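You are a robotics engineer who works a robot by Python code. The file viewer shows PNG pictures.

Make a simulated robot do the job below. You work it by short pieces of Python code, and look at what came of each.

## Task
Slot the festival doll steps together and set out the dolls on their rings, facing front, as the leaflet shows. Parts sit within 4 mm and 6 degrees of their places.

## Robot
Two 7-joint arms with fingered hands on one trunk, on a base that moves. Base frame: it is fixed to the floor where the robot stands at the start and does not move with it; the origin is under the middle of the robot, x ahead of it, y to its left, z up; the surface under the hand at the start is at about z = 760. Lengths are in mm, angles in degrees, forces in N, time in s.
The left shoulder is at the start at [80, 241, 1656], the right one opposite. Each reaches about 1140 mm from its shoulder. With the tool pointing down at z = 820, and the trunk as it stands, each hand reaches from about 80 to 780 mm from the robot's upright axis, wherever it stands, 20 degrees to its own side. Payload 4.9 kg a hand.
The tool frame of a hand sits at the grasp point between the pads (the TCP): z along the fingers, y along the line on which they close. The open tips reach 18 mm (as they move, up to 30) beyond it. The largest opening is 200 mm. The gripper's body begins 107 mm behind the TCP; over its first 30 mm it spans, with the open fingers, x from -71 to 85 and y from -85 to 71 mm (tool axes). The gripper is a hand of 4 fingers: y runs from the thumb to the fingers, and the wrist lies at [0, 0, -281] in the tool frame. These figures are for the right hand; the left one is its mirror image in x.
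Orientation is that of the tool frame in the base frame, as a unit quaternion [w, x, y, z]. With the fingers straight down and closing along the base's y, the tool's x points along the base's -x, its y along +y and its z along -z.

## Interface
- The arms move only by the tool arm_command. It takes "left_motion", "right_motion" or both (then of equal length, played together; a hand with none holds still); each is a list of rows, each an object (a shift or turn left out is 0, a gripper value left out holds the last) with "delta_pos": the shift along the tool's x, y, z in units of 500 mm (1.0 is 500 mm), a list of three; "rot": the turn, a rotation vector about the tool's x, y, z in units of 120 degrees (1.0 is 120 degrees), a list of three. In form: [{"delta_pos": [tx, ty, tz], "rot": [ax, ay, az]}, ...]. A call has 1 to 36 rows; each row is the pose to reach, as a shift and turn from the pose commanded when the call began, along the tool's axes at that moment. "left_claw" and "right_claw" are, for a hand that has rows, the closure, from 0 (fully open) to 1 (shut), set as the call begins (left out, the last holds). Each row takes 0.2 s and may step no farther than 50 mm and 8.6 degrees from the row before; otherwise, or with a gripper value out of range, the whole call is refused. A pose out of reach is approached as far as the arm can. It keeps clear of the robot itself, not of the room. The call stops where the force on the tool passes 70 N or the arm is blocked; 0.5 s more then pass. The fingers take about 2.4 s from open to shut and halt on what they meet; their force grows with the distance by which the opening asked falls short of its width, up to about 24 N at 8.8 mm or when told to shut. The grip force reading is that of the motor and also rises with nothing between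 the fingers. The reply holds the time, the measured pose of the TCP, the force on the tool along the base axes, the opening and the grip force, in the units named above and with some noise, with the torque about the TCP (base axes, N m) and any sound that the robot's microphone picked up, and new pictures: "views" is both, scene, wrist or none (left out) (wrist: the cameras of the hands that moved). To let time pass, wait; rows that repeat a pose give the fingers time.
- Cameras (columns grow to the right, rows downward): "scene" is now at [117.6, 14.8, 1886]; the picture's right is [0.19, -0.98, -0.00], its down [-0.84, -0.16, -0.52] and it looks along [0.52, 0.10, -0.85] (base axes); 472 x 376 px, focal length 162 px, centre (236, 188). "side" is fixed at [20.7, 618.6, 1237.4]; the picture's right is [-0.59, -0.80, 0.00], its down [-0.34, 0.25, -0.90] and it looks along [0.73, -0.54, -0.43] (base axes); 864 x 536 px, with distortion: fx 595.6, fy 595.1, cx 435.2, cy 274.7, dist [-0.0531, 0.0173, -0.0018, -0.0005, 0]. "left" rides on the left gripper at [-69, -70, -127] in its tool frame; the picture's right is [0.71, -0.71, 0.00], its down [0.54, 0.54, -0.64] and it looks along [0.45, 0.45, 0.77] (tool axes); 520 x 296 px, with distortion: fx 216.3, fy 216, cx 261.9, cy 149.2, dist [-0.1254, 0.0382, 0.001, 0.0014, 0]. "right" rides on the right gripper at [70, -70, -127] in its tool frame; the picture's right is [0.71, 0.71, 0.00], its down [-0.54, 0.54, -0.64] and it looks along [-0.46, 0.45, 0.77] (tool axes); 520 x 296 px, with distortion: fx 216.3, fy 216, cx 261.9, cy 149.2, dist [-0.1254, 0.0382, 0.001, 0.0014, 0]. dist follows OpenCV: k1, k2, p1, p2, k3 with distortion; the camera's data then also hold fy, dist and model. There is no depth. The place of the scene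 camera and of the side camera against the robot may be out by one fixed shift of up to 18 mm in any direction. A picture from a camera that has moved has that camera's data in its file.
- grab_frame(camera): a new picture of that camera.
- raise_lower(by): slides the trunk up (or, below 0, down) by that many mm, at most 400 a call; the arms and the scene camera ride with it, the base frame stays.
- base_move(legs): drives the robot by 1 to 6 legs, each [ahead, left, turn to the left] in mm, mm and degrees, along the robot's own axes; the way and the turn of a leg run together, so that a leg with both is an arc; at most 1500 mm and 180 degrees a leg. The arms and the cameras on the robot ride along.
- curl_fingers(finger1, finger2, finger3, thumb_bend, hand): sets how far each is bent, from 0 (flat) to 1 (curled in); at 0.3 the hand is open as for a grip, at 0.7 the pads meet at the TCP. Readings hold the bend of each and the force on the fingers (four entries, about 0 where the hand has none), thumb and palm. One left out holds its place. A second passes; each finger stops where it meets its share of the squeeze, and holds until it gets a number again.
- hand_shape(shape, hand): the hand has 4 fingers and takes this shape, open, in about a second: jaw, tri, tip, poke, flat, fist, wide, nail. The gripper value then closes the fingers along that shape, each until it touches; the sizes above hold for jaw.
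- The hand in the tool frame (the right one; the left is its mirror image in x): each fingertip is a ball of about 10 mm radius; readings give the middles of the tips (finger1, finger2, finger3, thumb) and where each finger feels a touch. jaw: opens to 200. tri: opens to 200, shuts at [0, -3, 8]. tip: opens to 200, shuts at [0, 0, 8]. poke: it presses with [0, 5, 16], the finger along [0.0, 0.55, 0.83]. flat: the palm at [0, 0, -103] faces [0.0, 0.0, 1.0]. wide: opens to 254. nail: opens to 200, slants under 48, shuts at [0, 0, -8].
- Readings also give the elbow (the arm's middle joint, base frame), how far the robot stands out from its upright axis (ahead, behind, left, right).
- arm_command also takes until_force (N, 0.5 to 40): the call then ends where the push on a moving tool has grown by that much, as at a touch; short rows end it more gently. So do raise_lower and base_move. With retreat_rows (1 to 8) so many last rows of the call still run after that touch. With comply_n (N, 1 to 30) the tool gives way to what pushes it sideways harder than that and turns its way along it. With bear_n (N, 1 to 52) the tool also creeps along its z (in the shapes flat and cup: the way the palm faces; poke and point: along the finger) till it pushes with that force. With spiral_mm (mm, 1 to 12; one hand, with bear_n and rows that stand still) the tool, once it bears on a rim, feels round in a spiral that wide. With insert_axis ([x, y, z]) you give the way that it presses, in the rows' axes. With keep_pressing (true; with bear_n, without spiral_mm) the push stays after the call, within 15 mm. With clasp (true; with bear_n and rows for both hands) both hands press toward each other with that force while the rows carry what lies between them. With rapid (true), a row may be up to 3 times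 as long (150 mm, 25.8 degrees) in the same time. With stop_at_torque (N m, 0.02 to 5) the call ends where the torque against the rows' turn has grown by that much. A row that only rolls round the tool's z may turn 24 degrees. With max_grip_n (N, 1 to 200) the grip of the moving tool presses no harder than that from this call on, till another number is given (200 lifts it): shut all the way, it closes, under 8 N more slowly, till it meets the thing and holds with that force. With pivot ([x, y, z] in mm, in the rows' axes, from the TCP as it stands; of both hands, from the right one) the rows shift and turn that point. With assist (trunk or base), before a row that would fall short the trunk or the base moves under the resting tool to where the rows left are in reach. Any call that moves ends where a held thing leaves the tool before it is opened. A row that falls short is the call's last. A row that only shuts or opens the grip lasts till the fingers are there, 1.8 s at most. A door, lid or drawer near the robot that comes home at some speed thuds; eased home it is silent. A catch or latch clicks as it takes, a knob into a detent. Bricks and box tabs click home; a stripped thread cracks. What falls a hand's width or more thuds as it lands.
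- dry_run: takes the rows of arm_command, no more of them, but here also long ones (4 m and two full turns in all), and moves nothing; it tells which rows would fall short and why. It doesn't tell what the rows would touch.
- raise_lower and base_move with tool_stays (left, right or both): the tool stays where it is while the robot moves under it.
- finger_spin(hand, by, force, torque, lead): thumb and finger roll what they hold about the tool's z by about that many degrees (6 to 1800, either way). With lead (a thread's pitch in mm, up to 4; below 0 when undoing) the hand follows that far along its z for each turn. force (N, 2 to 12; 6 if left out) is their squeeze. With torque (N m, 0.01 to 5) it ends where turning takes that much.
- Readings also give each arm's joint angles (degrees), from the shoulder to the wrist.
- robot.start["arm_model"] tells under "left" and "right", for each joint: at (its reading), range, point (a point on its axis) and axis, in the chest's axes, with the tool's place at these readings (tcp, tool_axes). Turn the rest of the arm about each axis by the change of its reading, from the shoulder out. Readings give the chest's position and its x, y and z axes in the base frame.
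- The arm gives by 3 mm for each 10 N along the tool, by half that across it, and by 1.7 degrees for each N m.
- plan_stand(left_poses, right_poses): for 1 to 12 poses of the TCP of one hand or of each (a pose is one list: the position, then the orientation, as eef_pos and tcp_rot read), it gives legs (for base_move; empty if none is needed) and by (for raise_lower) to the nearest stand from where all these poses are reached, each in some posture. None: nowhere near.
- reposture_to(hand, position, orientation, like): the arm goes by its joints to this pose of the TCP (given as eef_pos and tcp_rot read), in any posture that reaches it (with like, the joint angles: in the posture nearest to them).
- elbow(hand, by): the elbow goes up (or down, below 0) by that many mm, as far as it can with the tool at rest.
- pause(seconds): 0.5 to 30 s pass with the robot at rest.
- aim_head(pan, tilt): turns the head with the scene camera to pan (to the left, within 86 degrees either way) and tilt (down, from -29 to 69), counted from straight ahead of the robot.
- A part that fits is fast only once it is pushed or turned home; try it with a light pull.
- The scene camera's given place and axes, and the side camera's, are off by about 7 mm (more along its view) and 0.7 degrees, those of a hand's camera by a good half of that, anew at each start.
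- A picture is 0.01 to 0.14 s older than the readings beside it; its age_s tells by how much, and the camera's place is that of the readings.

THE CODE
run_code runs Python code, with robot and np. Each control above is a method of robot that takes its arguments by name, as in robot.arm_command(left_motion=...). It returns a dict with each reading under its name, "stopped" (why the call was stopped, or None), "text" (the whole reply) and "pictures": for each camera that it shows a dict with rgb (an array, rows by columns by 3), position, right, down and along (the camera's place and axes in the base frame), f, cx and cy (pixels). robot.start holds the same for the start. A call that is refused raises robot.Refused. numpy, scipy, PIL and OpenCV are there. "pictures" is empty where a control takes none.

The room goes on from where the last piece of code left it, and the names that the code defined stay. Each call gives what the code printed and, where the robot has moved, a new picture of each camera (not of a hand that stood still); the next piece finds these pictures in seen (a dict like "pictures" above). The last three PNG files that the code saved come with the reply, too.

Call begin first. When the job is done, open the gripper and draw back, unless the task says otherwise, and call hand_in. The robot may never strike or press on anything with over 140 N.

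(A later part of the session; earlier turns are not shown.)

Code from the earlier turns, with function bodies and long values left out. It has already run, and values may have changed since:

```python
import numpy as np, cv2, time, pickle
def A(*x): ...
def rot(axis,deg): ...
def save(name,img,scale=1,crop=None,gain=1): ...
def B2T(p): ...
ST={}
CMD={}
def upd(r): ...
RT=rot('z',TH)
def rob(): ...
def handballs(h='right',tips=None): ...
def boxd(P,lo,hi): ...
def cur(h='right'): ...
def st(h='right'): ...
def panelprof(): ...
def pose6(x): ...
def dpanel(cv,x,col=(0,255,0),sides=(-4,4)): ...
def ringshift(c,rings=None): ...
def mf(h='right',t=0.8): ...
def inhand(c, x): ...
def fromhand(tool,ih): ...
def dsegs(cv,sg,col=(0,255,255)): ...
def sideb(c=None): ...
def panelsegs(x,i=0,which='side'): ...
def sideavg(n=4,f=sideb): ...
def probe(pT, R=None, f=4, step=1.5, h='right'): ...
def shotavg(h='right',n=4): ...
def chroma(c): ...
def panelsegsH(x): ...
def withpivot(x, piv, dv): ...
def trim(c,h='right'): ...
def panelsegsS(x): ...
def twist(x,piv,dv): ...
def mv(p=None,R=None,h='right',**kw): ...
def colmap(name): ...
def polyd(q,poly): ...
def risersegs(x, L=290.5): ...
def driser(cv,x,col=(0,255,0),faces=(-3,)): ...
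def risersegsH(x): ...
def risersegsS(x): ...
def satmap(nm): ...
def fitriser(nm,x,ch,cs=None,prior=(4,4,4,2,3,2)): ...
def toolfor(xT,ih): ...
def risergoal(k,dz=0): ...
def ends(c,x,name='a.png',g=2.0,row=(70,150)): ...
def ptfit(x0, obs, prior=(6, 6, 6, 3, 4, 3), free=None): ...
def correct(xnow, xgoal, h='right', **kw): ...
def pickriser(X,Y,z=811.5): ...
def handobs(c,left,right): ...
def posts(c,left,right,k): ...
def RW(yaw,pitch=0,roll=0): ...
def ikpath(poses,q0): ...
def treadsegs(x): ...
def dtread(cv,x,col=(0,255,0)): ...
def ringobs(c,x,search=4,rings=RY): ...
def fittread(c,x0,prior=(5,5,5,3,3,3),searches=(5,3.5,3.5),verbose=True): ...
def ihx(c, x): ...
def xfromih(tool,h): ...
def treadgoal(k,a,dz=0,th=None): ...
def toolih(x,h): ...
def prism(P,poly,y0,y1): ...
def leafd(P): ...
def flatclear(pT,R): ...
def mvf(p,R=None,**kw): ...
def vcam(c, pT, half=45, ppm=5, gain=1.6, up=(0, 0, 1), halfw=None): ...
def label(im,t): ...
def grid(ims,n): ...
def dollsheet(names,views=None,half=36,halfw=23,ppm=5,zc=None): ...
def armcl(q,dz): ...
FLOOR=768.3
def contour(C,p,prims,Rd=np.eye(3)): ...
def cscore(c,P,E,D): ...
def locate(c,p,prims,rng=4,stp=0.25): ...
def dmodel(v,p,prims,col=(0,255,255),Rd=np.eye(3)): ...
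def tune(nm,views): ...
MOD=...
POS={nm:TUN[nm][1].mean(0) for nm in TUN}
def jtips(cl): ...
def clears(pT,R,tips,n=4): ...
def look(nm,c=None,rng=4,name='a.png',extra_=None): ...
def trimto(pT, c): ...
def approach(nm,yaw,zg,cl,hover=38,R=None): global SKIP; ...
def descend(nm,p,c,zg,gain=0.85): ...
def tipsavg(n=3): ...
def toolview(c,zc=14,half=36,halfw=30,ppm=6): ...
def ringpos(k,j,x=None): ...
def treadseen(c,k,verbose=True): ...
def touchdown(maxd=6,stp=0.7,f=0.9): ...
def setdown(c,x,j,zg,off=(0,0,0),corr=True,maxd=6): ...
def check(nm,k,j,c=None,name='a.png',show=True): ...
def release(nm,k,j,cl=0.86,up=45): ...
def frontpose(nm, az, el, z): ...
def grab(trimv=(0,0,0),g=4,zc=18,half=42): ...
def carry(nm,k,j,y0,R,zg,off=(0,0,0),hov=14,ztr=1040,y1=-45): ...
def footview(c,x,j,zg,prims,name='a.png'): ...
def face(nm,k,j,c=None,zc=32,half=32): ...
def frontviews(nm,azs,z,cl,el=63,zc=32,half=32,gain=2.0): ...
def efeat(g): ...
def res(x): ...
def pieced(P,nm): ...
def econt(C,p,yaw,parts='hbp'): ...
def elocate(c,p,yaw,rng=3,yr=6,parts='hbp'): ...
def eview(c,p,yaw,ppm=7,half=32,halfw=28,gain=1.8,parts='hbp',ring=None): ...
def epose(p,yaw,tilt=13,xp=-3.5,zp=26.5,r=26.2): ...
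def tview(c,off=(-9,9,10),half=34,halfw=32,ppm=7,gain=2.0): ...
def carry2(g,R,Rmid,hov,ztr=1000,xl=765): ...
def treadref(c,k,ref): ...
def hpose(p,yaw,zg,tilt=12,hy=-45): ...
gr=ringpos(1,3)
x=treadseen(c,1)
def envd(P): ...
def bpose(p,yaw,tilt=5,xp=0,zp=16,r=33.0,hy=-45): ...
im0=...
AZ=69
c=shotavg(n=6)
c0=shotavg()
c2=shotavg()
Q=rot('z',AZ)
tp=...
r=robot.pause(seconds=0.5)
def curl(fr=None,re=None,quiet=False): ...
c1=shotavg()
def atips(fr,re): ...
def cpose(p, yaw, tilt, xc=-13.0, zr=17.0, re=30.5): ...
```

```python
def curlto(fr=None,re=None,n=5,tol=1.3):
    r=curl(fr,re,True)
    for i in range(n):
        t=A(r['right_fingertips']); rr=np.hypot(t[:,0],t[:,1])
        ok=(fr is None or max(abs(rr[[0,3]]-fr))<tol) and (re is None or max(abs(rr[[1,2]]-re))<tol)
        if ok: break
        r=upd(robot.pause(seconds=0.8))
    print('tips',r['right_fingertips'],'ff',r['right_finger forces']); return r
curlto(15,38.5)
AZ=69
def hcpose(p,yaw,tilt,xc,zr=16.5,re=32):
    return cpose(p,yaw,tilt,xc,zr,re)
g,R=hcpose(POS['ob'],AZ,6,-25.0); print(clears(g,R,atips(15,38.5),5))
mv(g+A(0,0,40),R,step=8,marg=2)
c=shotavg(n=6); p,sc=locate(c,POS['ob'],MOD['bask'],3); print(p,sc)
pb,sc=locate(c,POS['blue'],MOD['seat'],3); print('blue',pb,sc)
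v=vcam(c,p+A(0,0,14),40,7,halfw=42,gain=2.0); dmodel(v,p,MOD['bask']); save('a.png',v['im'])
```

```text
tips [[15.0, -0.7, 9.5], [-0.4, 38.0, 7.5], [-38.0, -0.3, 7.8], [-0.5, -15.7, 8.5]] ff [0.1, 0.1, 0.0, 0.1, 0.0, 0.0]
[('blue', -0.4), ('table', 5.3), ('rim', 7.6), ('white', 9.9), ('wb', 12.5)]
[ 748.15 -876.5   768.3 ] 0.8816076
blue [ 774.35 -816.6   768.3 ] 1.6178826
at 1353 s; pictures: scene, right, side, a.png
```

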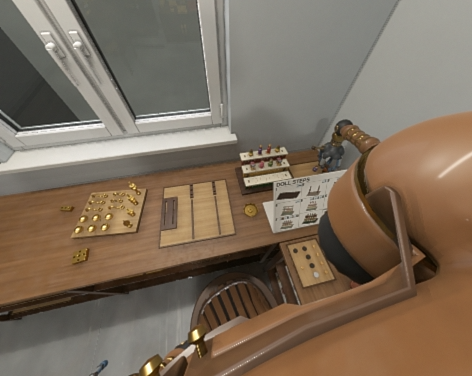

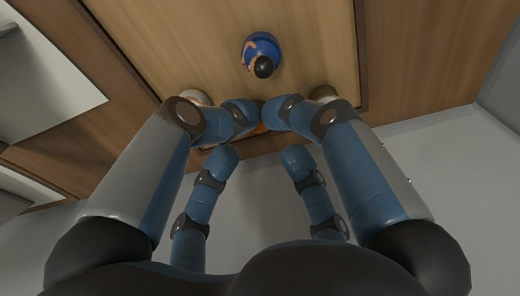

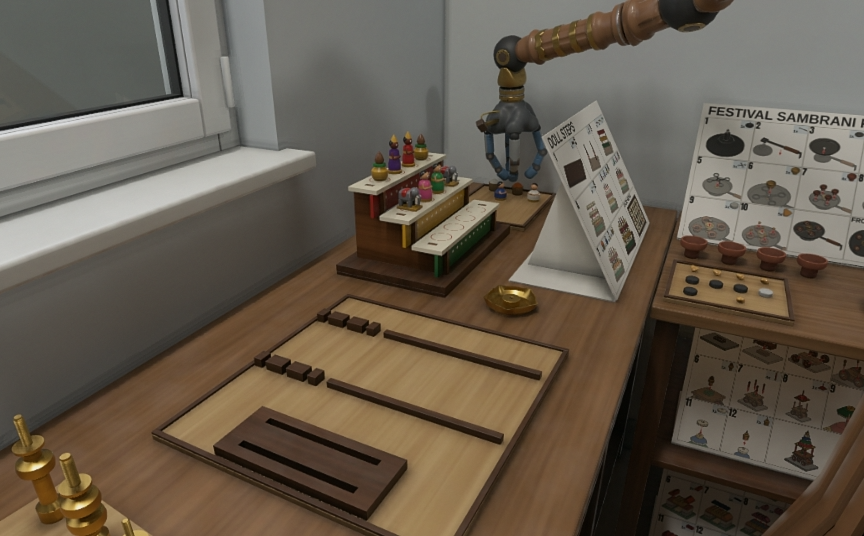

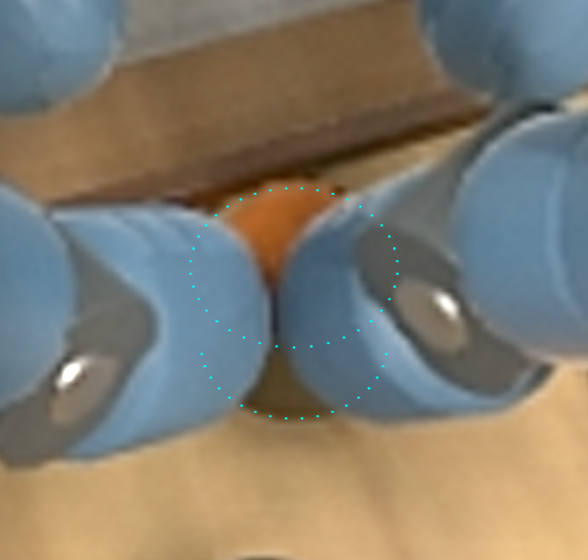

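```python
g,R=hcpose(POS['ob'],AZ,6,-24.5,zr=15.8)
err=B2T(c['tool'][0])-cur(); print(err); t=g-A(err[0],err[1],0)*0.85+A(0,0,0.3)
mv(t+A(0,0,38),marg=2)
hit=probe(t,f=2.5,step=2)
def rel(c,nm='ob',az=None,rng=5):
    az=AZ if az is None else az
    p,sc=locate(c,POS[nm],[('c',17.5,14.8)],rng); tp,tR=B2T(c['tool'][0]),RT.T@c['tool'][1]; Q=rot('z',az)
    print(nm,p,'%.2f'%sc,'tips (fwd,left,up)',[np.round((tp+tR@A(x)-p)@Q,1).tolist() for x in ST['right_fingertips']]); return p
c=shotavg(n=6); st(); p=rel(c)
pb,sc=locate(c,POS['blue'],MOD['seat'],3); print('blue',pb,sc)
v=vcam(c,p+A(0,0,14),36,8,halfw=42,gain=2.0); dmodel(v,p,MOD['bask']); save('a.png',v['im'])
```

```text
[ 1.01 -1.72  0.57]
probe free [ 759.48 -853.34  789.5 ] F [-0.81 -0.25 -0.7 ] tq [-0.01  0.04 -0.04] []
right t=1357.8 T=[ 759.34 -853.38  789.7 ] F_T=[ 0.38 -0.77 -0.2 ] w=6.1 gf=0.0 J=[83.7, 66.9, -93.5, 46.3, 68.7, -71.9, 51.2] elbT=[ 405.19 -674.02 1210.  ] stop=None
   cmd [ 757.07 -852.53  789.69] tips [[15.0, -0.7, 9.5], [0.0, 39.8, 8.1], [-39.8, -0.2, 8.8], [-0.5, -15.7, 8.5]] ff [0.1, 0.0, 0.1, 0.0, 0.0, 0.0] tq [0.02 0.01 0.  ] {'right_touch': [None, None, None, [5.5, -40.2, 19.3]]}
ob [ 748.65 -877.75  768.3 ] 1.39 tips (fwd,left,up) [[35.7, -10.8, 11.8], [-3.1, -29.0, 17.4], [-3.4, 27.4, 16.4], [35.3, 10.8, 12.7]]
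blue [ 774.6  -816.85  768.3 ] 1.4644451
at 1358 s; pictures: scene, right, side, a.png
```

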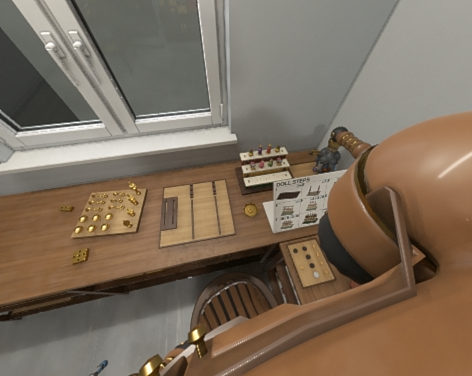

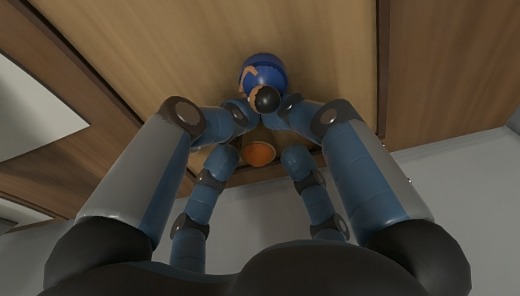

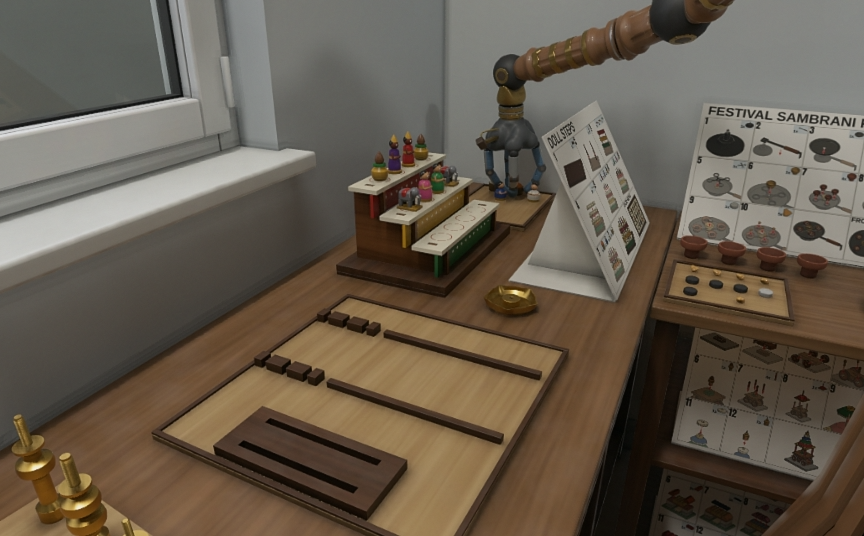

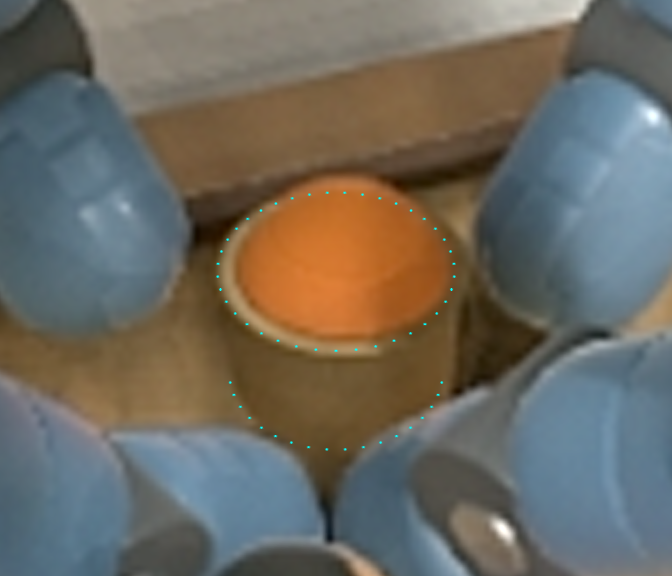

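```python
mv(cur()+rot('z',AZ)@A(-0.5,1.1,0),check=False)
ims=[]
for re in (34,31,26):
    curl(None,re); upd(robot.pause(seconds=0.8)); c=shotavg(n=3); print(ST['right_fingertips'],ST['right_finger forces']); p=rel(c,rng=12); ims.append(tview(c,(-12,12,10),36,32,6))
save('a.png',np.hstack(ims))
```

```text
curl None 34 tips [[15.0, -0.7, 9.5], [-0.3, 36.2, 8.3], [-36.5, -0.7, 7.3], [-0.5, -15.7, 8.5]] ff [0.0, 0.1, 0.0, 0.0, 0.0, 0.0] bend [0.68, 0.6, 0.6, 0.68] gf 0.1 None None
[[15.0, -0.7, 9.5], [-0.1, 35.9, 7.8], [-34.0, 0.1, 8.7], [-0.5, -15.7, 8.5]] [0.1, 0.0, 0.0, 0.0, 0.0, 0.0]
ob [ 747.15 -879.    768.3 ] 1.38 tips (fwd,left,up) [[37.4, -10.9, 11.5], [1.3, -26.3, 17.0], [2.2, 23.0, 15.8], [37.0, 10.6, 12.4]]
curl None 31 tips [[15.0, -0.7, 9.5], [1.0, 32.1, 9.1], [-32.5, 0.0, 8.0], [-0.5, -15.7, 8.5]] ff [0.0, 1.0, 0.9, 0.0, 0.1, 0.0] bend [0.68, 0.61, 0.61, 0.68] gf 1.0 None [None, [-4.1, 25.1, 8.9], [-25.1, 4.6, 8.1], None]
[[15.0, -0.7, 9.5], [-1.2, 32.7, 8.2], [-33.2, 0.1, 7.4], [-0.5, -15.7, 8.5]] [0.0, 1.1, 1.1, 0.0, 0.1, 0.0]
ob [ 747.9  -879.75  768.3 ] 1.33 tips (fwd,left,up) [[37.9, -10.0, 11.4], [3.2, -22.3, 16.4], [3.4, 23.4, 16.9], [37.5, 11.6, 12.3]]
curl None 26 tips [[15.0, -0.7, 9.5], [-0.5, 32.3, 9.0], [-31.2, 0.4, 10.0], [-0.5, -15.7, 8.5]] ff [0.1, 1.8, 1.9, 0.1, 0.1, 0.1] bend [0.68, 0.61, 0.61, 0.68] gf 1.6 None [None, [-4.7, 24.1, 8.0], [-25.4, 5.7, 9.5], None]
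[[15.0, -0.7, 9.5], [0.5, 32.1, 10.0], [-30.7, 0.0, 9.6], [-0.5, -15.7, 8.5]] [0.0, 1.6, 1.9, 0.0, 0.1, 0.0]
ob [ 749.15 -876.25  768.3 ] 1.39 tips (fwd,left,up) [[34.1, -10.0, 11.6], [0.9, -23.1, 14.7], [1.3, 21.6, 14.8], [33.7, 11.6, 12.5]]
at 1366 s; pictures: scene, side, a.png
```

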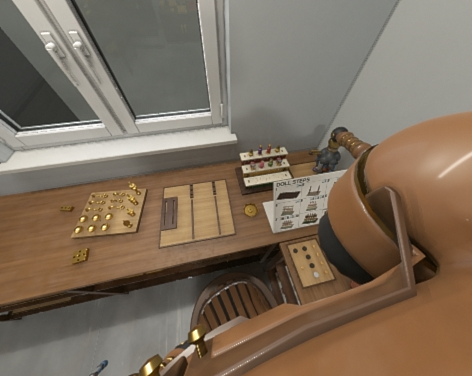

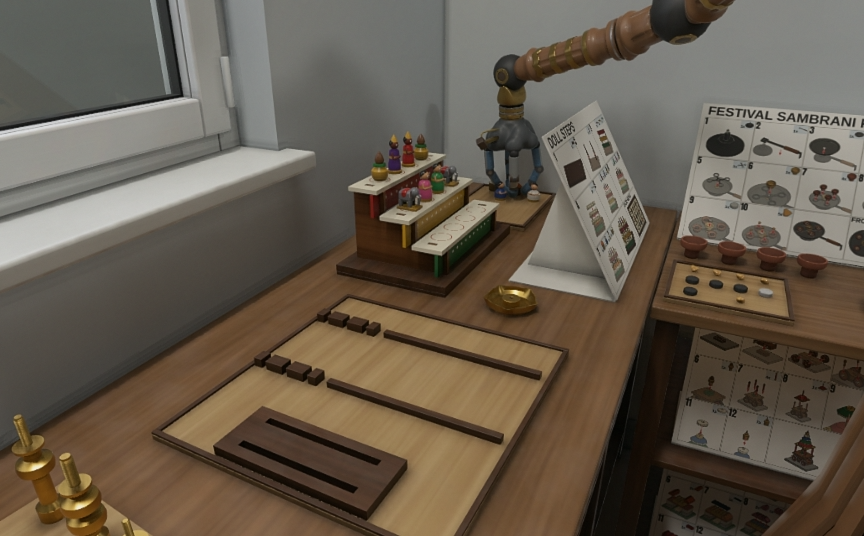

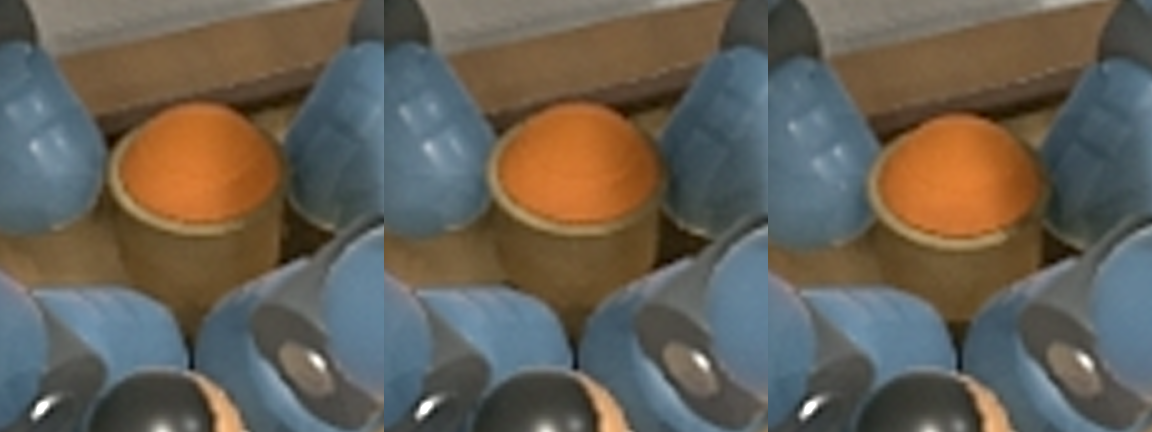

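```python
c0=shotavg(n=4); tB=B2T(c0['tool'][0]); print(tB)
probe(cur()+A(-0.5,-1.5,8),f=3,step=1.5)
c1=shotavg(n=4); st(); upd(robot.pause(seconds=8)); c2=shotavg(n=4); st()
save('a.png',np.hstack([tview(x,(-16,16,10),30,28,7) for x in(c0,c1,c2)]))
```

```text
[ 757.64 -853.81  790.48]
probe free [ 756.01 -856.03  797.6 ] F [ 0.15 -0.99  0.1 ] tq [0.03 0.02 0.01] []
right t=1368.4 T=[ 756.23 -856.26  797.5 ] F_T=[ 0.35 -0.19 -0.5 ] w=6.1 gf=2.4 J=[84.5, 67.3, -93.3, 47.5, 68.5, -72.7, 51.5] elbT=[ 398.7  -679.63 1213.8 ] stop=None
   cmd [ 755.36 -854.1   797.69] tips [[15.0, -0.7, 9.5], [0.5, 32.1, 10.0], [-30.7, 0.0, 9.6], [-0.5, -15.7, 8.5]] ff [0.0, 1.8, 1.7, 0.0, 0.0, 0.0] tq [-0.02  0.01  0.03] {'right_touch': [None, [-4.5, 22.9, 8.7], [-23.2, 4.9, 8.4], None]}
right t=1377.0 T=[ 756.41 -856.35  797.7 ] F_T=[-1.02  0.43  0.2 ] w=6.1 gf=1.5 J=[84.4, 67.3, -93.3, 47.5, 68.5, -72.7, 51.5] elbT=[ 398.7  -679.63 1213.8 ] stop=None
   cmd [ 755.36 -854.1   797.69] tips [[15.0, -0.7, 9.5], [0.5, 32.1, 10.0], [-30.7, 0.0, 9.6], [-0.5, -15.7, 8.5]] ff [0.1, 1.7, 1.6, 0.0, 0.1, 0.0] tq [0.01 0.02 0.01] {'right_touch': [None, [-3.4, 24.3, 9.4], [-23.8, 4.5, 8.6], None]}
at 1377 s; pictures: scene, right, side, a.png
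```

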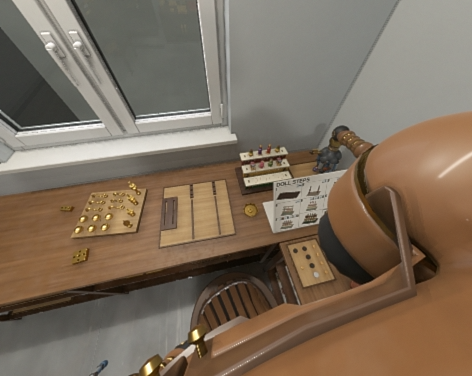

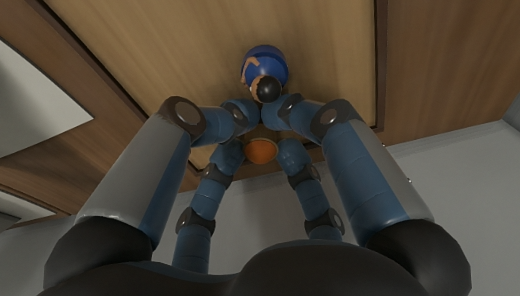

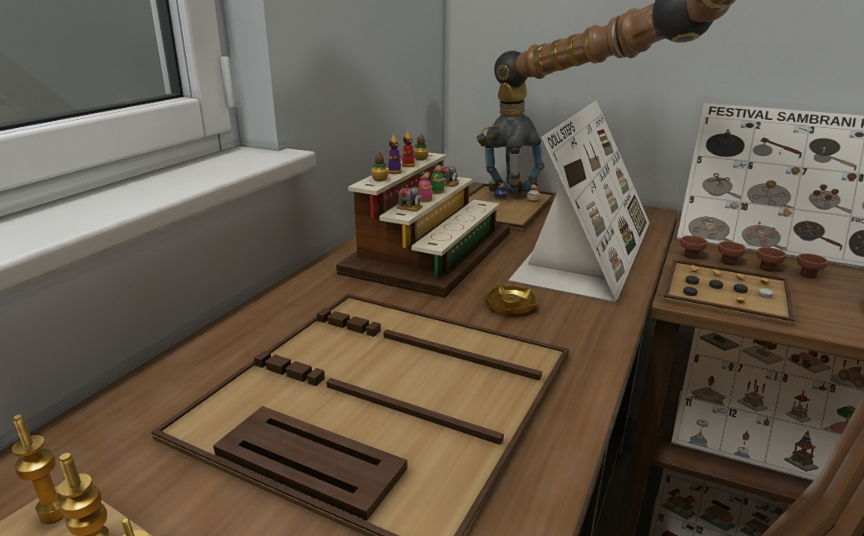

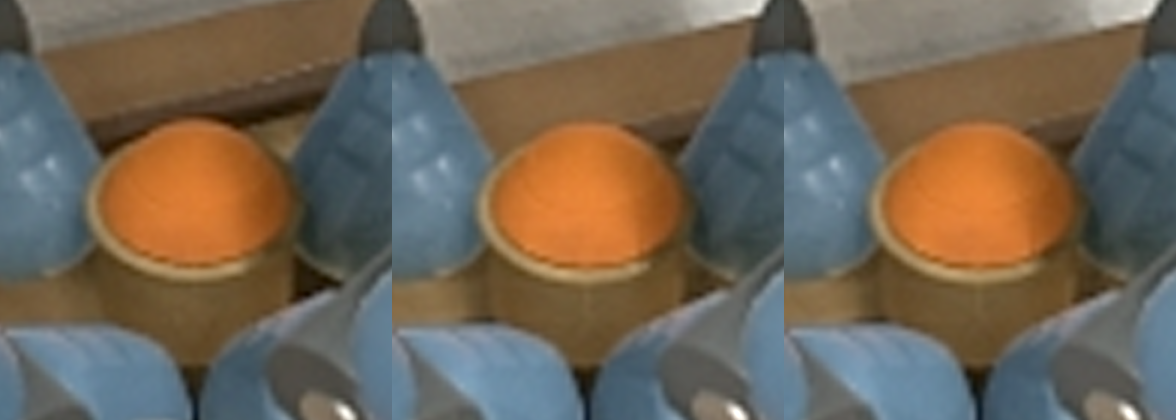

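```python
_,R=hcpose(ringpos(0,3),180,6,-24); Rmid=hcpose(ringpos(0,3),125,6,-24)[1]
g=ringpos(0,3)+A(-24,0,22.2); print(clears(g,R,atips(15,32)),clears(g,R,atips(15,38)))
mv(cur()+A(-1,-3,30),step=5,check=False); mv(cur()+A(0,5,45),step=10,marg=1)
print(ST['right_finger forces'])
mv(A(760,-780,920),step=12)
mv(A(750,-720,940),Rmid,step=12,astep=4)
mv(A(730,-660,940),R,step=12,astep=4); st()
mv(A(g[0]+4,g[1],935),step=15,marg=3)
mv(g+A(0,0,30),step=8,marg=2); mv(g+A(0,0,10),step=4,marg=1); st()
c=shotavg(n=8); x=treadseen(c,0); gr=ringpos(0,3,x); tp=B2T(c['tool'][0]); print('tool-ring',tp-gr)
p,sc=locate(c,A(gr[0],gr[1],tp[2]-22.2),[('c',17.5,14.8)],4); print('basket-ring',p-gr,sc)
v=vcam(c,gr+A(0,0,18),36,8,halfw=36); im0=v['im'].copy(); dmodel(v,p,MOD['bask']); dmodel(v,gr,[('c',0,18.75)],(0,255,0)); save('a.png',np.hstack([im0,v['im']]))
```

```text
[('steps', 2.1), ('leaf', 9.0), ('green', 14.6), ('E1', 29.8)] [('steps', 2.1), ('leaf', 9.0), ('green', 10.4), ('E1', 29.0)]
[0.0, 1.6, 1.7, 0.0, 0.0, 0.0]
right t=1389.1 T=[ 730.05 -662.03  938.3 ] F_T=[-0.04  0.14 -0.1 ] w=6.1 gf=1.4 J=[99.5, 80.0, -102.1, 97.4, 76.3, -73.7, -26.9] elbT=[ 300.78 -747.28 1305.9 ] stop=None
   cmd [ 730. -660.  940.] tips [[15.0, -0.7, 9.5], [0.5, 32.1, 10.0], [-30.7, 0.0, 9.6], [-0.5, -15.7, 8.5]] ff [0.1, 1.6, 1.8, 0.0, 0.0, 0.0] tq [-0.01  0.    0.  ] {'right_touch': [None, [-3.7, 23.6, 9.0], [-24.3, 5.1, 9.0], None]}
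Traceback (most recent call last):
  File "code204", line 9, in <module>
    mv(g+A(0,0,30),step=8,marg=2); mv(g+A(0,0,10),step=4,marg=1); st()
    ~~^^^^^^^^^^^^^^^^^^^^^^^^^^^
  File "code56", line 9, in mv
    return _mv(p,R,h,**kw)
AssertionError: ('clearance', (-8.505275858683014, 'leaf'))
at 1391 s; pictures: scene, right, side
```

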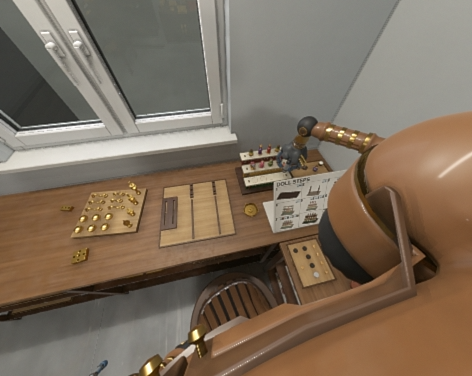

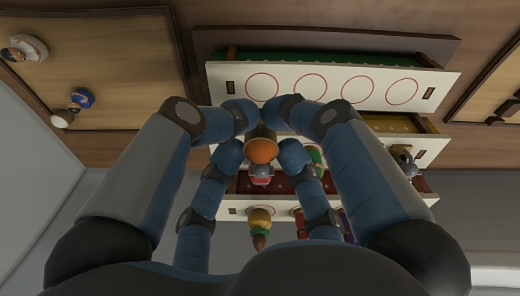

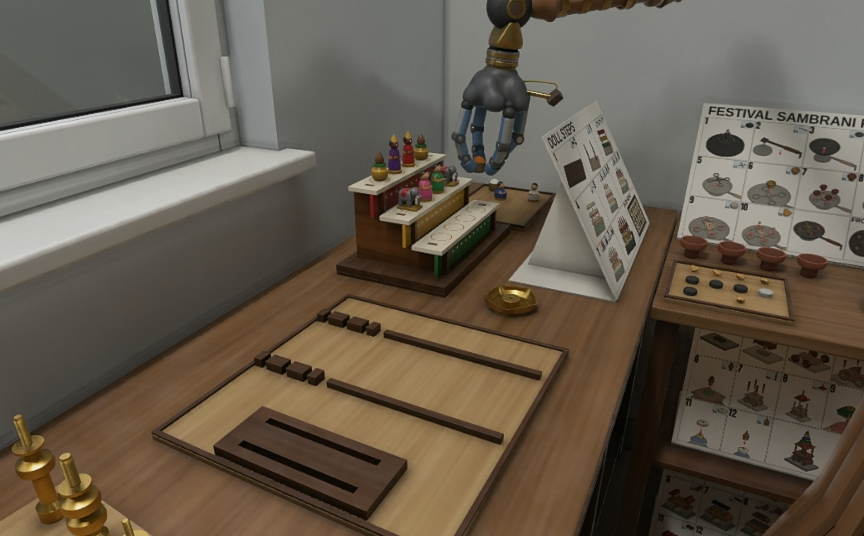

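```python
Bp,Br=handballs('right',atips(15,32)); print(np.round(np.c_[Bp,Br][32:],1))
print(cur())
for z in range(80,-1,-10):
    print(z,[ '%s%.0f'%(lambda q:(q[0][:2],q[1]))(clears(g+A(dx,0,z),R,atips(15,32),1)[0]) for dx in (0,5,10,15,20,25)])
gr=ringpos(0,3)
for az in (150,160,200,210):
    Q=rot('z',az-180); Ra=hcpose(gr,az,6,-24)[1]
    print(az,[ '%s%.0f'%(lambda q:(q[0][:2],q[1]))(clears(gr+Q@A(-24,0,22.2)+A(0,0,z),Ra,atips(15,32),1)[0]) for z in range(80,-1,-10)])
```

```text
[[   0.    0. -140.   40.]
 [   0.    0. -190.   33.]
 [   0.    0. -225.   33.]
 [   0.    0. -281.   46.]
 [  70.  -70. -135.   18.]
 [  76.  -76. -148.   20.]
 [  60.  -60. -165.   12.]]
[ 708.75 -534.65  935.  ]
80 ['le16', 'le19', 'le23', 'gr25', 'gr21', 'gr18']
70 ['le9', 'le13', 'le16', 'le19', 'gr17', 'gr14']
60 ['le2', 'le5', 'le8', 'le12', 'E116', 'gr12']
50 ['le-6', 'le-2', 'le2', 'le7', 'gr11', 'gr7']
40 ['le-10', 'le-5', 'le0', 'le5', 'st6', 'st2']
30 ['le-6', 'le-1', 'le3', 'st4', 'st0', 'st-3']
20 ['le-1', 'le4', 'st3', 'st-0', 'st-5', 'st-10']
10 ['le4', 'st5', 'st-0', 'st-5', 'st-10', 'st-12']
0 ['st2', 'st1', 'st-0', 'st-5', 'st-10', 'st-15']
150 ['E128', 'E122', 'le16', 'le11', 'le10', 'st4', 'st-1', 'st-7', 'st-7']
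160 ['le22', 'le15', 'le7', 'le1', 'le-1', 'le2', 'st2', 'st-2', 'st-2']
200 ['le22', 'le15', 'le7', 'le1', 'le-1', 'le2', 'st2', 'st-2', 'st-2']
210 ['E128', 'E122', 'le16', 'le11', 'le10', 'st4', 'st-1', 'st-7', 'st-7']
at 1391 s; pictures: none, as the robot has not moved
```

```python
R6=hcpose(gr,180,6,-24)[1]; offT=(RT.T@R6).T@A(24,0,-22.2)   # basket foot in the tool frame
def bp(p,az,tl):
    Ra=hcpose(p,az,tl,-24)[1]; return A(p)-RT.T@Ra@offT,Ra
def bestpath(gr,tips,zs,azs=(180,190,200,210),tls=(-3,0,3,6),dxs=(0,4,8,12)):
    out=[]
    for z in zs:
        res=[]
        for az in azs:
            for tl in tls:
                for dx in dxs:
                    p,Ra=bp(gr+A(dx,0,z),az,tl); q=clears(p,Ra,tips,2); res.append((q[0][1],az,tl,dx,q))
        res.sort(key=lambda t:-t[0]); print(z,[(r[1:4],r[0]) for r in res[:4]],res[0][4])
bestpath(gr,atips(15,32),range(70,-1,-10))
for z in range(70,-1,-5):
    print(z,[(tl,dx,clears(*bp(gr+A(dx,0,z),180,tl),atips(15,32),1)[0]) for tl,dx in ((0,0),(0,4),(0,8),(3,0),(3,4),(6,0))])
```

```text
70 [((180, 0, 0), 29.6), ((180, -3, 0), 29.2), ((190, 0, 0), 28.0), ((180, 0, 4), 27.3)] [('leaf', 29.6), ('green', 30.9)]
60 [((180, -3, 0), 25.2), ((180, 0, 4), 24.3), ((190, 0, 0), 24.2), ((180, 0, 0), 23.8)] [('green', 25.2), ('E1', 27.8)]
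50 [((190, -3, 0), 21.7), ((190, 0, 4), 19.8), ((180, -3, 0), 19.7), ((180, 0, 4), 19.7)] [('E1', 21.7), ('steps', 21.9)]
40 [((180, 0, 4), 14.4), ((190, -3, 0), 14.0), ((180, -3, 0), 13.8), ((190, 0, 0), 12.8)] [('green', 14.4), ('leaf', 14.6)]
30 [((180, 0, 4), 10.3), ((180, -3, 0), 10.1), ((190, 0, 0), 9.4), ((180, 0, 0), 8.0)] [('steps', 10.3), ('green', 10.3)]
20 [((180, 0, 0), 8.2), ((180, 3, 4), 6.4), ((180, -3, 0), 6.2), ((180, 6, 8), 5.0)] [('steps', 8.2), ('leaf', 8.4)]
10 [((180, 3, 0), 7.8), ((180, 0, 0), 6.3), ((180, 6, 4), 6.0), ((180, 3, 4), 4.1)] [('leaf', 7.8), ('steps', 8.1)]
0 [((180, 0, 0), 4.4), ((180, 3, 0), 3.6), ((180, 3, 4), 3.2), ((180, 6, 0), 2.1)] [('steps', 4.4), ('green', 7.0)]
70 [(0, 0, ('leaf', 29.6)), (0, 4, ('green', 27.3)), (0, 8, ('green', 23.9)), (3, 0, ('leaf', 19.1)), (3, 4, ('leaf', 22.2)), (6, 0, ('leaf', 8.7))]
65 [(0, 0, ('leaf', 26.5)), (0, 4, ('green', 26.5)), (0, 8, ('green', 23.0)), (3, 0, ('leaf', 16.1)), (3, 4, ('leaf', 19.2)), (6, 0, ('leaf', 5.7))]
60 [(0, 0, ('leaf', 23.8)), (0, 4, ('green', 24.3)), (0, 8, ('green', 21.2)), (3, 0, ('leaf', 12.9)), (3, 4, ('leaf', 15.3)), (6, 0, ('leaf', 2.1))]
55 [(0, 0, ('leaf', 20.0)), (0, 4, ('green', 22.4)), (0, 8, ('green', 19.0)), (3, 0, ('leaf', 8.9)), (3, 4, ('leaf', 11.7)), (6, 0, ('leaf', -2.2))]
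50 [(0, 0, ('leaf', 16.6)), (0, 4, ('leaf', 19.7)), (0, 8, ('green', 17.5)), (3, 0, ('leaf', 5.3)), (3, 4, ('leaf', 8.4)), (6, 0, ('leaf', -6.0))]
45 [(0, 0, ('leaf', 13.5)), (0, 4, ('leaf', 16.9)), (0, 8, ('green', 14.3)), (3, 0, ('leaf', 2.3)), (3, 4, ('leaf', 5.8)), (6, 0, ('leaf', -8.7))]
40 [(0, 0, ('leaf', 11.0)), (0, 4, ('green', 14.4)), (0, 8, ('green', 11.2)), (3, 0, ('leaf', 0.1)), (3, 4, ('leaf', 3.9)), (6, 0, ('leaf', -9.6))]
35 [(0, 0, ('leaf', 9.1)), (0, 4, ('green', 12.0)), (0, 8, ('green', 8.6)), (3, 0, ('leaf', -1.0)), (3, 4, ('leaf', 2.9)), (6, 0, ('leaf', -8.2))]
30 [(0, 0, ('leaf', 8.0)), (0, 4, ('steps', 10.3)), (0, 8, ('green', 6.6)), (3, 0, ('leaf', -0.9)), (3, 4, ('leaf', 3.1)), (6, 0, ('leaf', -5.8))]
25 [(0, 0, ('leaf', 7.7)), (0, 4, ('steps', 7.6)), (0, 8, ('steps', 4.7)), (3, 0, ('leaf', 0.5)), (3, 4, ('leaf', 4.3)), (6, 0, ('leaf', -3.3))]
20 [(0, 0, ('steps', 8.2)), (0, 4, ('steps', 4.6)), (0, 8, ('steps', 1.3)), (3, 0, ('leaf', 2.9)), (3, 4, ('leaf', 6.4)), (6, 0, ('leaf', -0.8))]
15 [(0, 0, ('steps', 6.6)), (0, 4, ('steps', 2.7)), (0, 8, ('steps', -1.1)), (3, 0, ('leaf', 5.3)), (3, 4, ('steps', 4.6)), (6, 0, ('leaf', 1.6))]
10 [(0, 0, ('steps', 6.3)), (0, 4, ('steps', 2.3)), (0, 8, ('steps', -1.7)), (3, 0, ('leaf', 7.8)), (3, 4, ('steps', 4.1)), (6, 0, ('leaf', 4.1))]
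5 [(0, 0, ('steps', 6.3)), (0, 4, ('steps', 2.3)), (0, 8, ('steps', -1.7)), (3, 0, ('steps', 8.1)), (3, 4, ('steps', 4.1)), (6, 0, ('leaf', 6.6))]
0 [(0, 0, ('steps', 4.4)), (0, 4, ('steps', 1.2)), (0, 8, ('steps', -1.7)), (3, 0, ('steps', 3.6)), (3, 4, ('steps', 3.2)), (6, 0, ('steps', 2.1))]
at 1391 s; pictures: none, as the robot has not moved
```

```python
mv(*bp(gr+A(1,0,75),180,0),step=3,astep=1.5,marg=5)
for z,dx,tl in ((50,2,0),(28,2,0),(18,0,0),(9,0,3)):
    p,Ra=bp(gr+A(dx,0,z),180,tl)
    if probe(p,Ra,f=3,step=2): break
    print(z,mf(),ST['right_finger forces'])
c=shotavg(n=8); x=treadseen(c,0); gs=ringpos(0,3,x); tp,tR=B2T(c['tool'][0]),RT.T@c['tool'][1]; foot=tp+tR@offT; print('foot-ring',foot-gs)
p,sc=locate(c,foot,[('c',17.5,14.8)],4); print('basket-ring',p-gs,sc)
v=vcam(c,gs+A(0,0,18),36,8,halfw=36); im0=v['im'].copy(); dmodel(v,p,MOD['bask']); dmodel(v,gs,[('c',0,18.75)],(0,255,0)); save('a.png',np.hstack([im0,v['im']]))
```

```text
probe free [ 709.31 -536.39  908.8 ] F [-0.49 -0.08 -0.5 ] tq [-0.01  0.   -0.01] []
50 [-0.04  0.18  0.16] [0.1, 1.5, 1.8, 0.1, 0.0, 0.0]
probe free [ 707.6  -535.13  885.  ] F [ 0.17 -0.32 -0.7 ] tq [-0.01  0.    0.  ] []
28 [ 0.03 -0.04  0.05] [0.0, 1.6, 1.7, 0.0, 0.0, 0.0]
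probe free [ 707.02 -534.94  875.3 ] F [ 0.1  0.4 -0.8] tq [-0.    0.04  0.03] []
18 [0.22 0.03 0.07] [0.0, 1.6, 1.6, 0.1, 0.0, 0.0]
probe free [ 706.58 -534.48  865.1 ] F [ 0.17 -0.54 -0.1 ] tq [-0.   -0.02  0.01] []
9 [ 0.07 -0.04  0.02] [0.0, 1.6, 1.7, 0.1, 0.0, 0.0]
tread [ 729.28 -449.01  834.5     0.22   -0.19    0.18] [60, 33, 17, 11] res 0.05 -0.01
foot-ring [ 0.26 -1.42  8.1 ]
basket-ring [-1.24 -0.17  8.1 ] 1.787752
at 1406 s; pictures: scene, right, side, a.png
```

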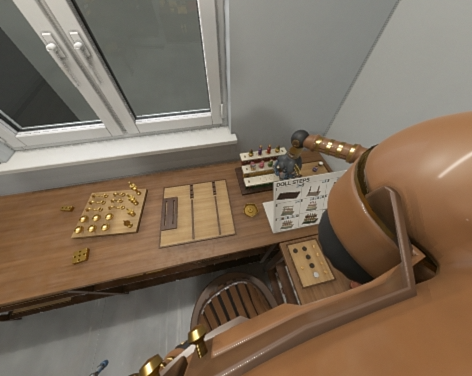

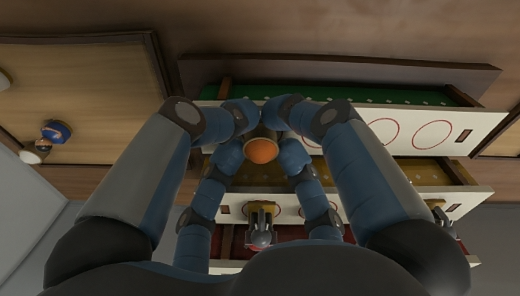

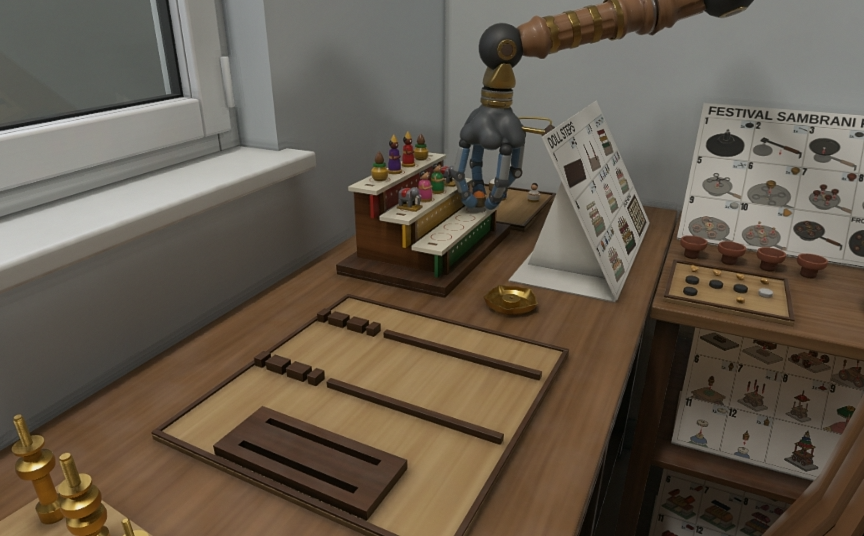

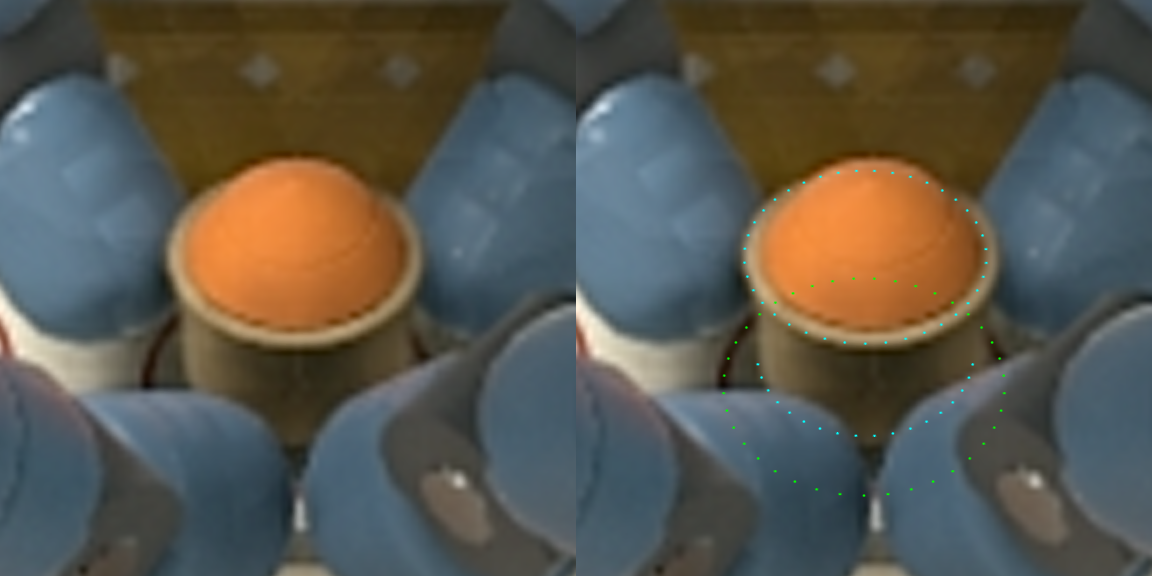

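```python
p,Ra=bp(gr+A(-0.3,0.9,3.5),180,5)
probe(p,Ra,f=3,step=1.2)
touchdown(7,stp=0.6,f=0.6)
c=shotavg(n=8); x=treadseen(c,0); gs=ringpos(0,3,x); tp,tR=B2T(c['tool'][0]),RT.T@c['tool'][1]; foot=tp+tR@offT; print('foot-ring',foot-gs); st()
p,sc=locate(c,gs,[('c',17.5,15.2)],4); print('basket-ring',p-gs,sc)
v=vcam(c,gs+A(0,0,18),36,8,halfw=36); im0=v['im'].copy(); dmodel(v,p,MOD['bask']); dmodel(v,gs,[('c',0,18.75)],(0,255,0)); save('a.png',np.hstack([im0,v['im']]))
```

```text
probe free [ 704.16 -534.78  857.3 ] F [-0.07  0.72  0.8 ] tq [ 0.02 -0.02  0.01] []
touch after 4.2 [np.float64(-0.6), np.float64(-0.4), np.float64(-0.3), np.float64(-0.7), np.float64(-0.2), np.float64(-0.4), np.float64(0.8)] [0.05 0.38 0.75]
tread [ 728.62 -449.34  833.96    0.33   -0.23    0.09] [60, 32, 18, 4] res 0.06 0.0
foot-ring [-0.59 -1.47 -1.58]
right t=1415.4 T=[ 706.35 -534.92  854.9 ] F_T=[-0.08  0.49  1.8 ] w=6.0 gf=1.5 J=[95.3, 73.2, -109.8, 105.7, 64.8, -72.5, -10.5] elbT=[ 327.18 -723.83 1248.9 ] stop=None
   cmd [ 704.84 -533.75  855.22] tips [[15.0, -0.7, 9.5], [0.5, 32.1, 10.0], [-30.7, 0.0, 9.6], [-0.5, -15.7, 8.5]] ff [0.0, 1.7, 1.6, 0.0, 0.0, 0.0] tq [-0.01 -0.02  0.02] {'right_touch': [None, [-3.7, 24.5, 9.0], [-24.2, 4.5, 9.4], None]}
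basket-ring [-3.25 -0.75  0.  ] 1.8871448
at 1415 s; pictures: scene, right, side, a.png
```

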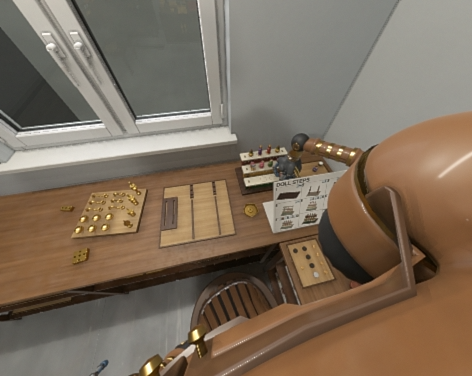

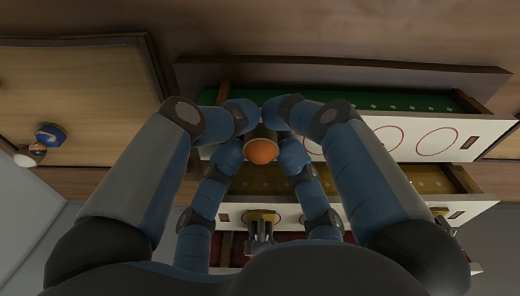

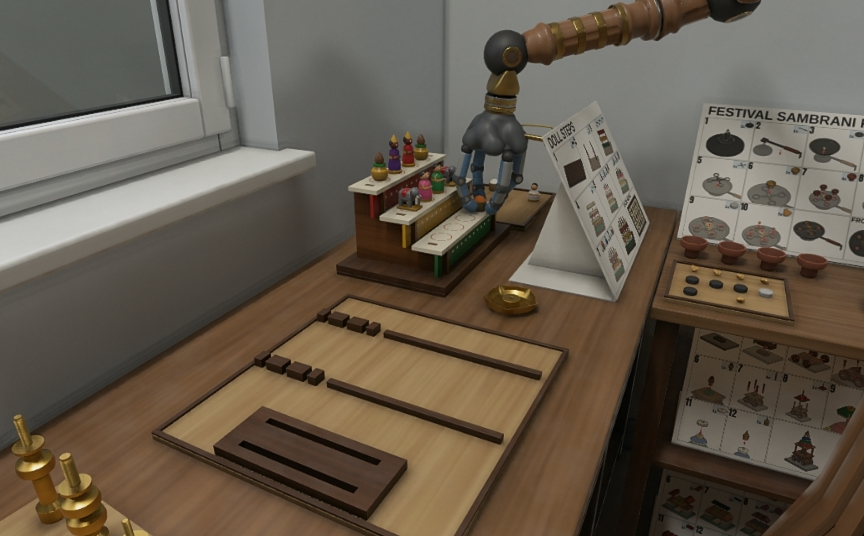

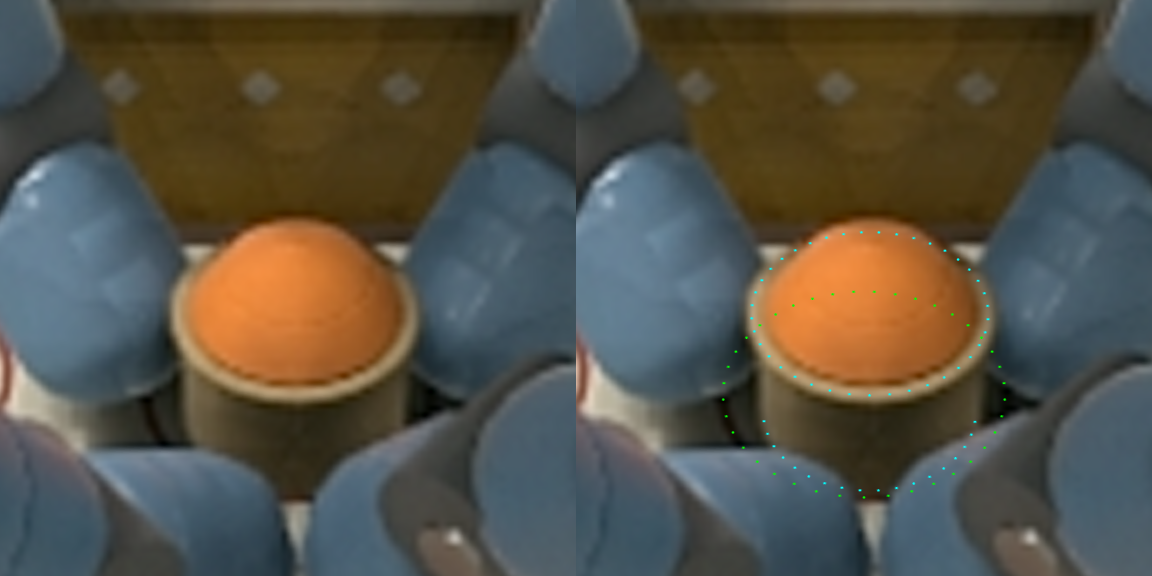

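```python
mv(cur()+A(0,0,1.8),check=False); mv(cur()+A(1.9,0.7,0),check=False); print(mf())
touchdown(4,stp=0.6,f=0.6)
print(clears(cur(),CMD['right'][1],atips(15,36.5)))
curlto(None,36.5); print(mf())
c=shotavg(n=8); x=treadseen(c,0); gs=ringpos(0,3,x); st()
p,sc=locate(c,gs,[('c',17.5,15.2)],4); print('basket-ring',p-gs,sc)
v=vcam(c,gs+A(0,0,18),36,8,halfw=36); im0=v['im'].copy(); dmodel(v,p,MOD['bask']); dmodel(v,gs,[('c',0,18.75)],(0,255,0)); save('a.png',np.hstack([im0,v['im']]))
```

```text
[-0.17 -0.04 -0.44]
touch after 2.4 [np.float64(0.3), np.float64(0.4), np.float64(0.1), np.float64(1.3)] [ 0.47 -0.22  1.28]
[('steps', 1.0), ('green', 8.3), ('leaf', 12.2), ('E1', 27.2)]
tips [[15.0, -0.7, 9.5], [-0.1, 37.1, 9.6], [-35.5, 0.0, 9.2], [-0.5, -15.7, 8.5]] ff [0.0, 0.1, 0.0, 0.0, 0.0, 0.1]
[ 0.19  0.01 -0.05]
tread [ 728.37 -449.7   833.77    0.29   -0.22    0.1 ] [60, 32, 14, 16] res 0.07 -0.01
right t=1425.0 T=[ 706.9  -534.31  853.2 ] F_T=[-0.45  0.01 -0.1 ] w=6.0 gf=0.0 J=[94.8, 73.6, -110.0, 105.4, 65.1, -72.2, -10.3] elbT=[ 332.12 -723.06 1250.6 ] stop=None
   cmd [ 706.74 -533.05  854.62] tips [[15.0, -0.7, 9.5], [-0.1, 38.1, 10.3], [-36.5, -0.1, 8.6], [-0.5, -15.7, 8.5]] ff [0.0, 0.1, 0.0, 0.1, 0.1, 0.1] tq [-0.02 -0.01  0.02] {'right_touch': [None, [-2.8, 23.7, 8.7], [-24.2, 5.3, 9.2], None]}
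basket-ring [-1.5   0.25  0.  ] 1.9644617
at 1425 s; pictures: scene, side, a.png
```

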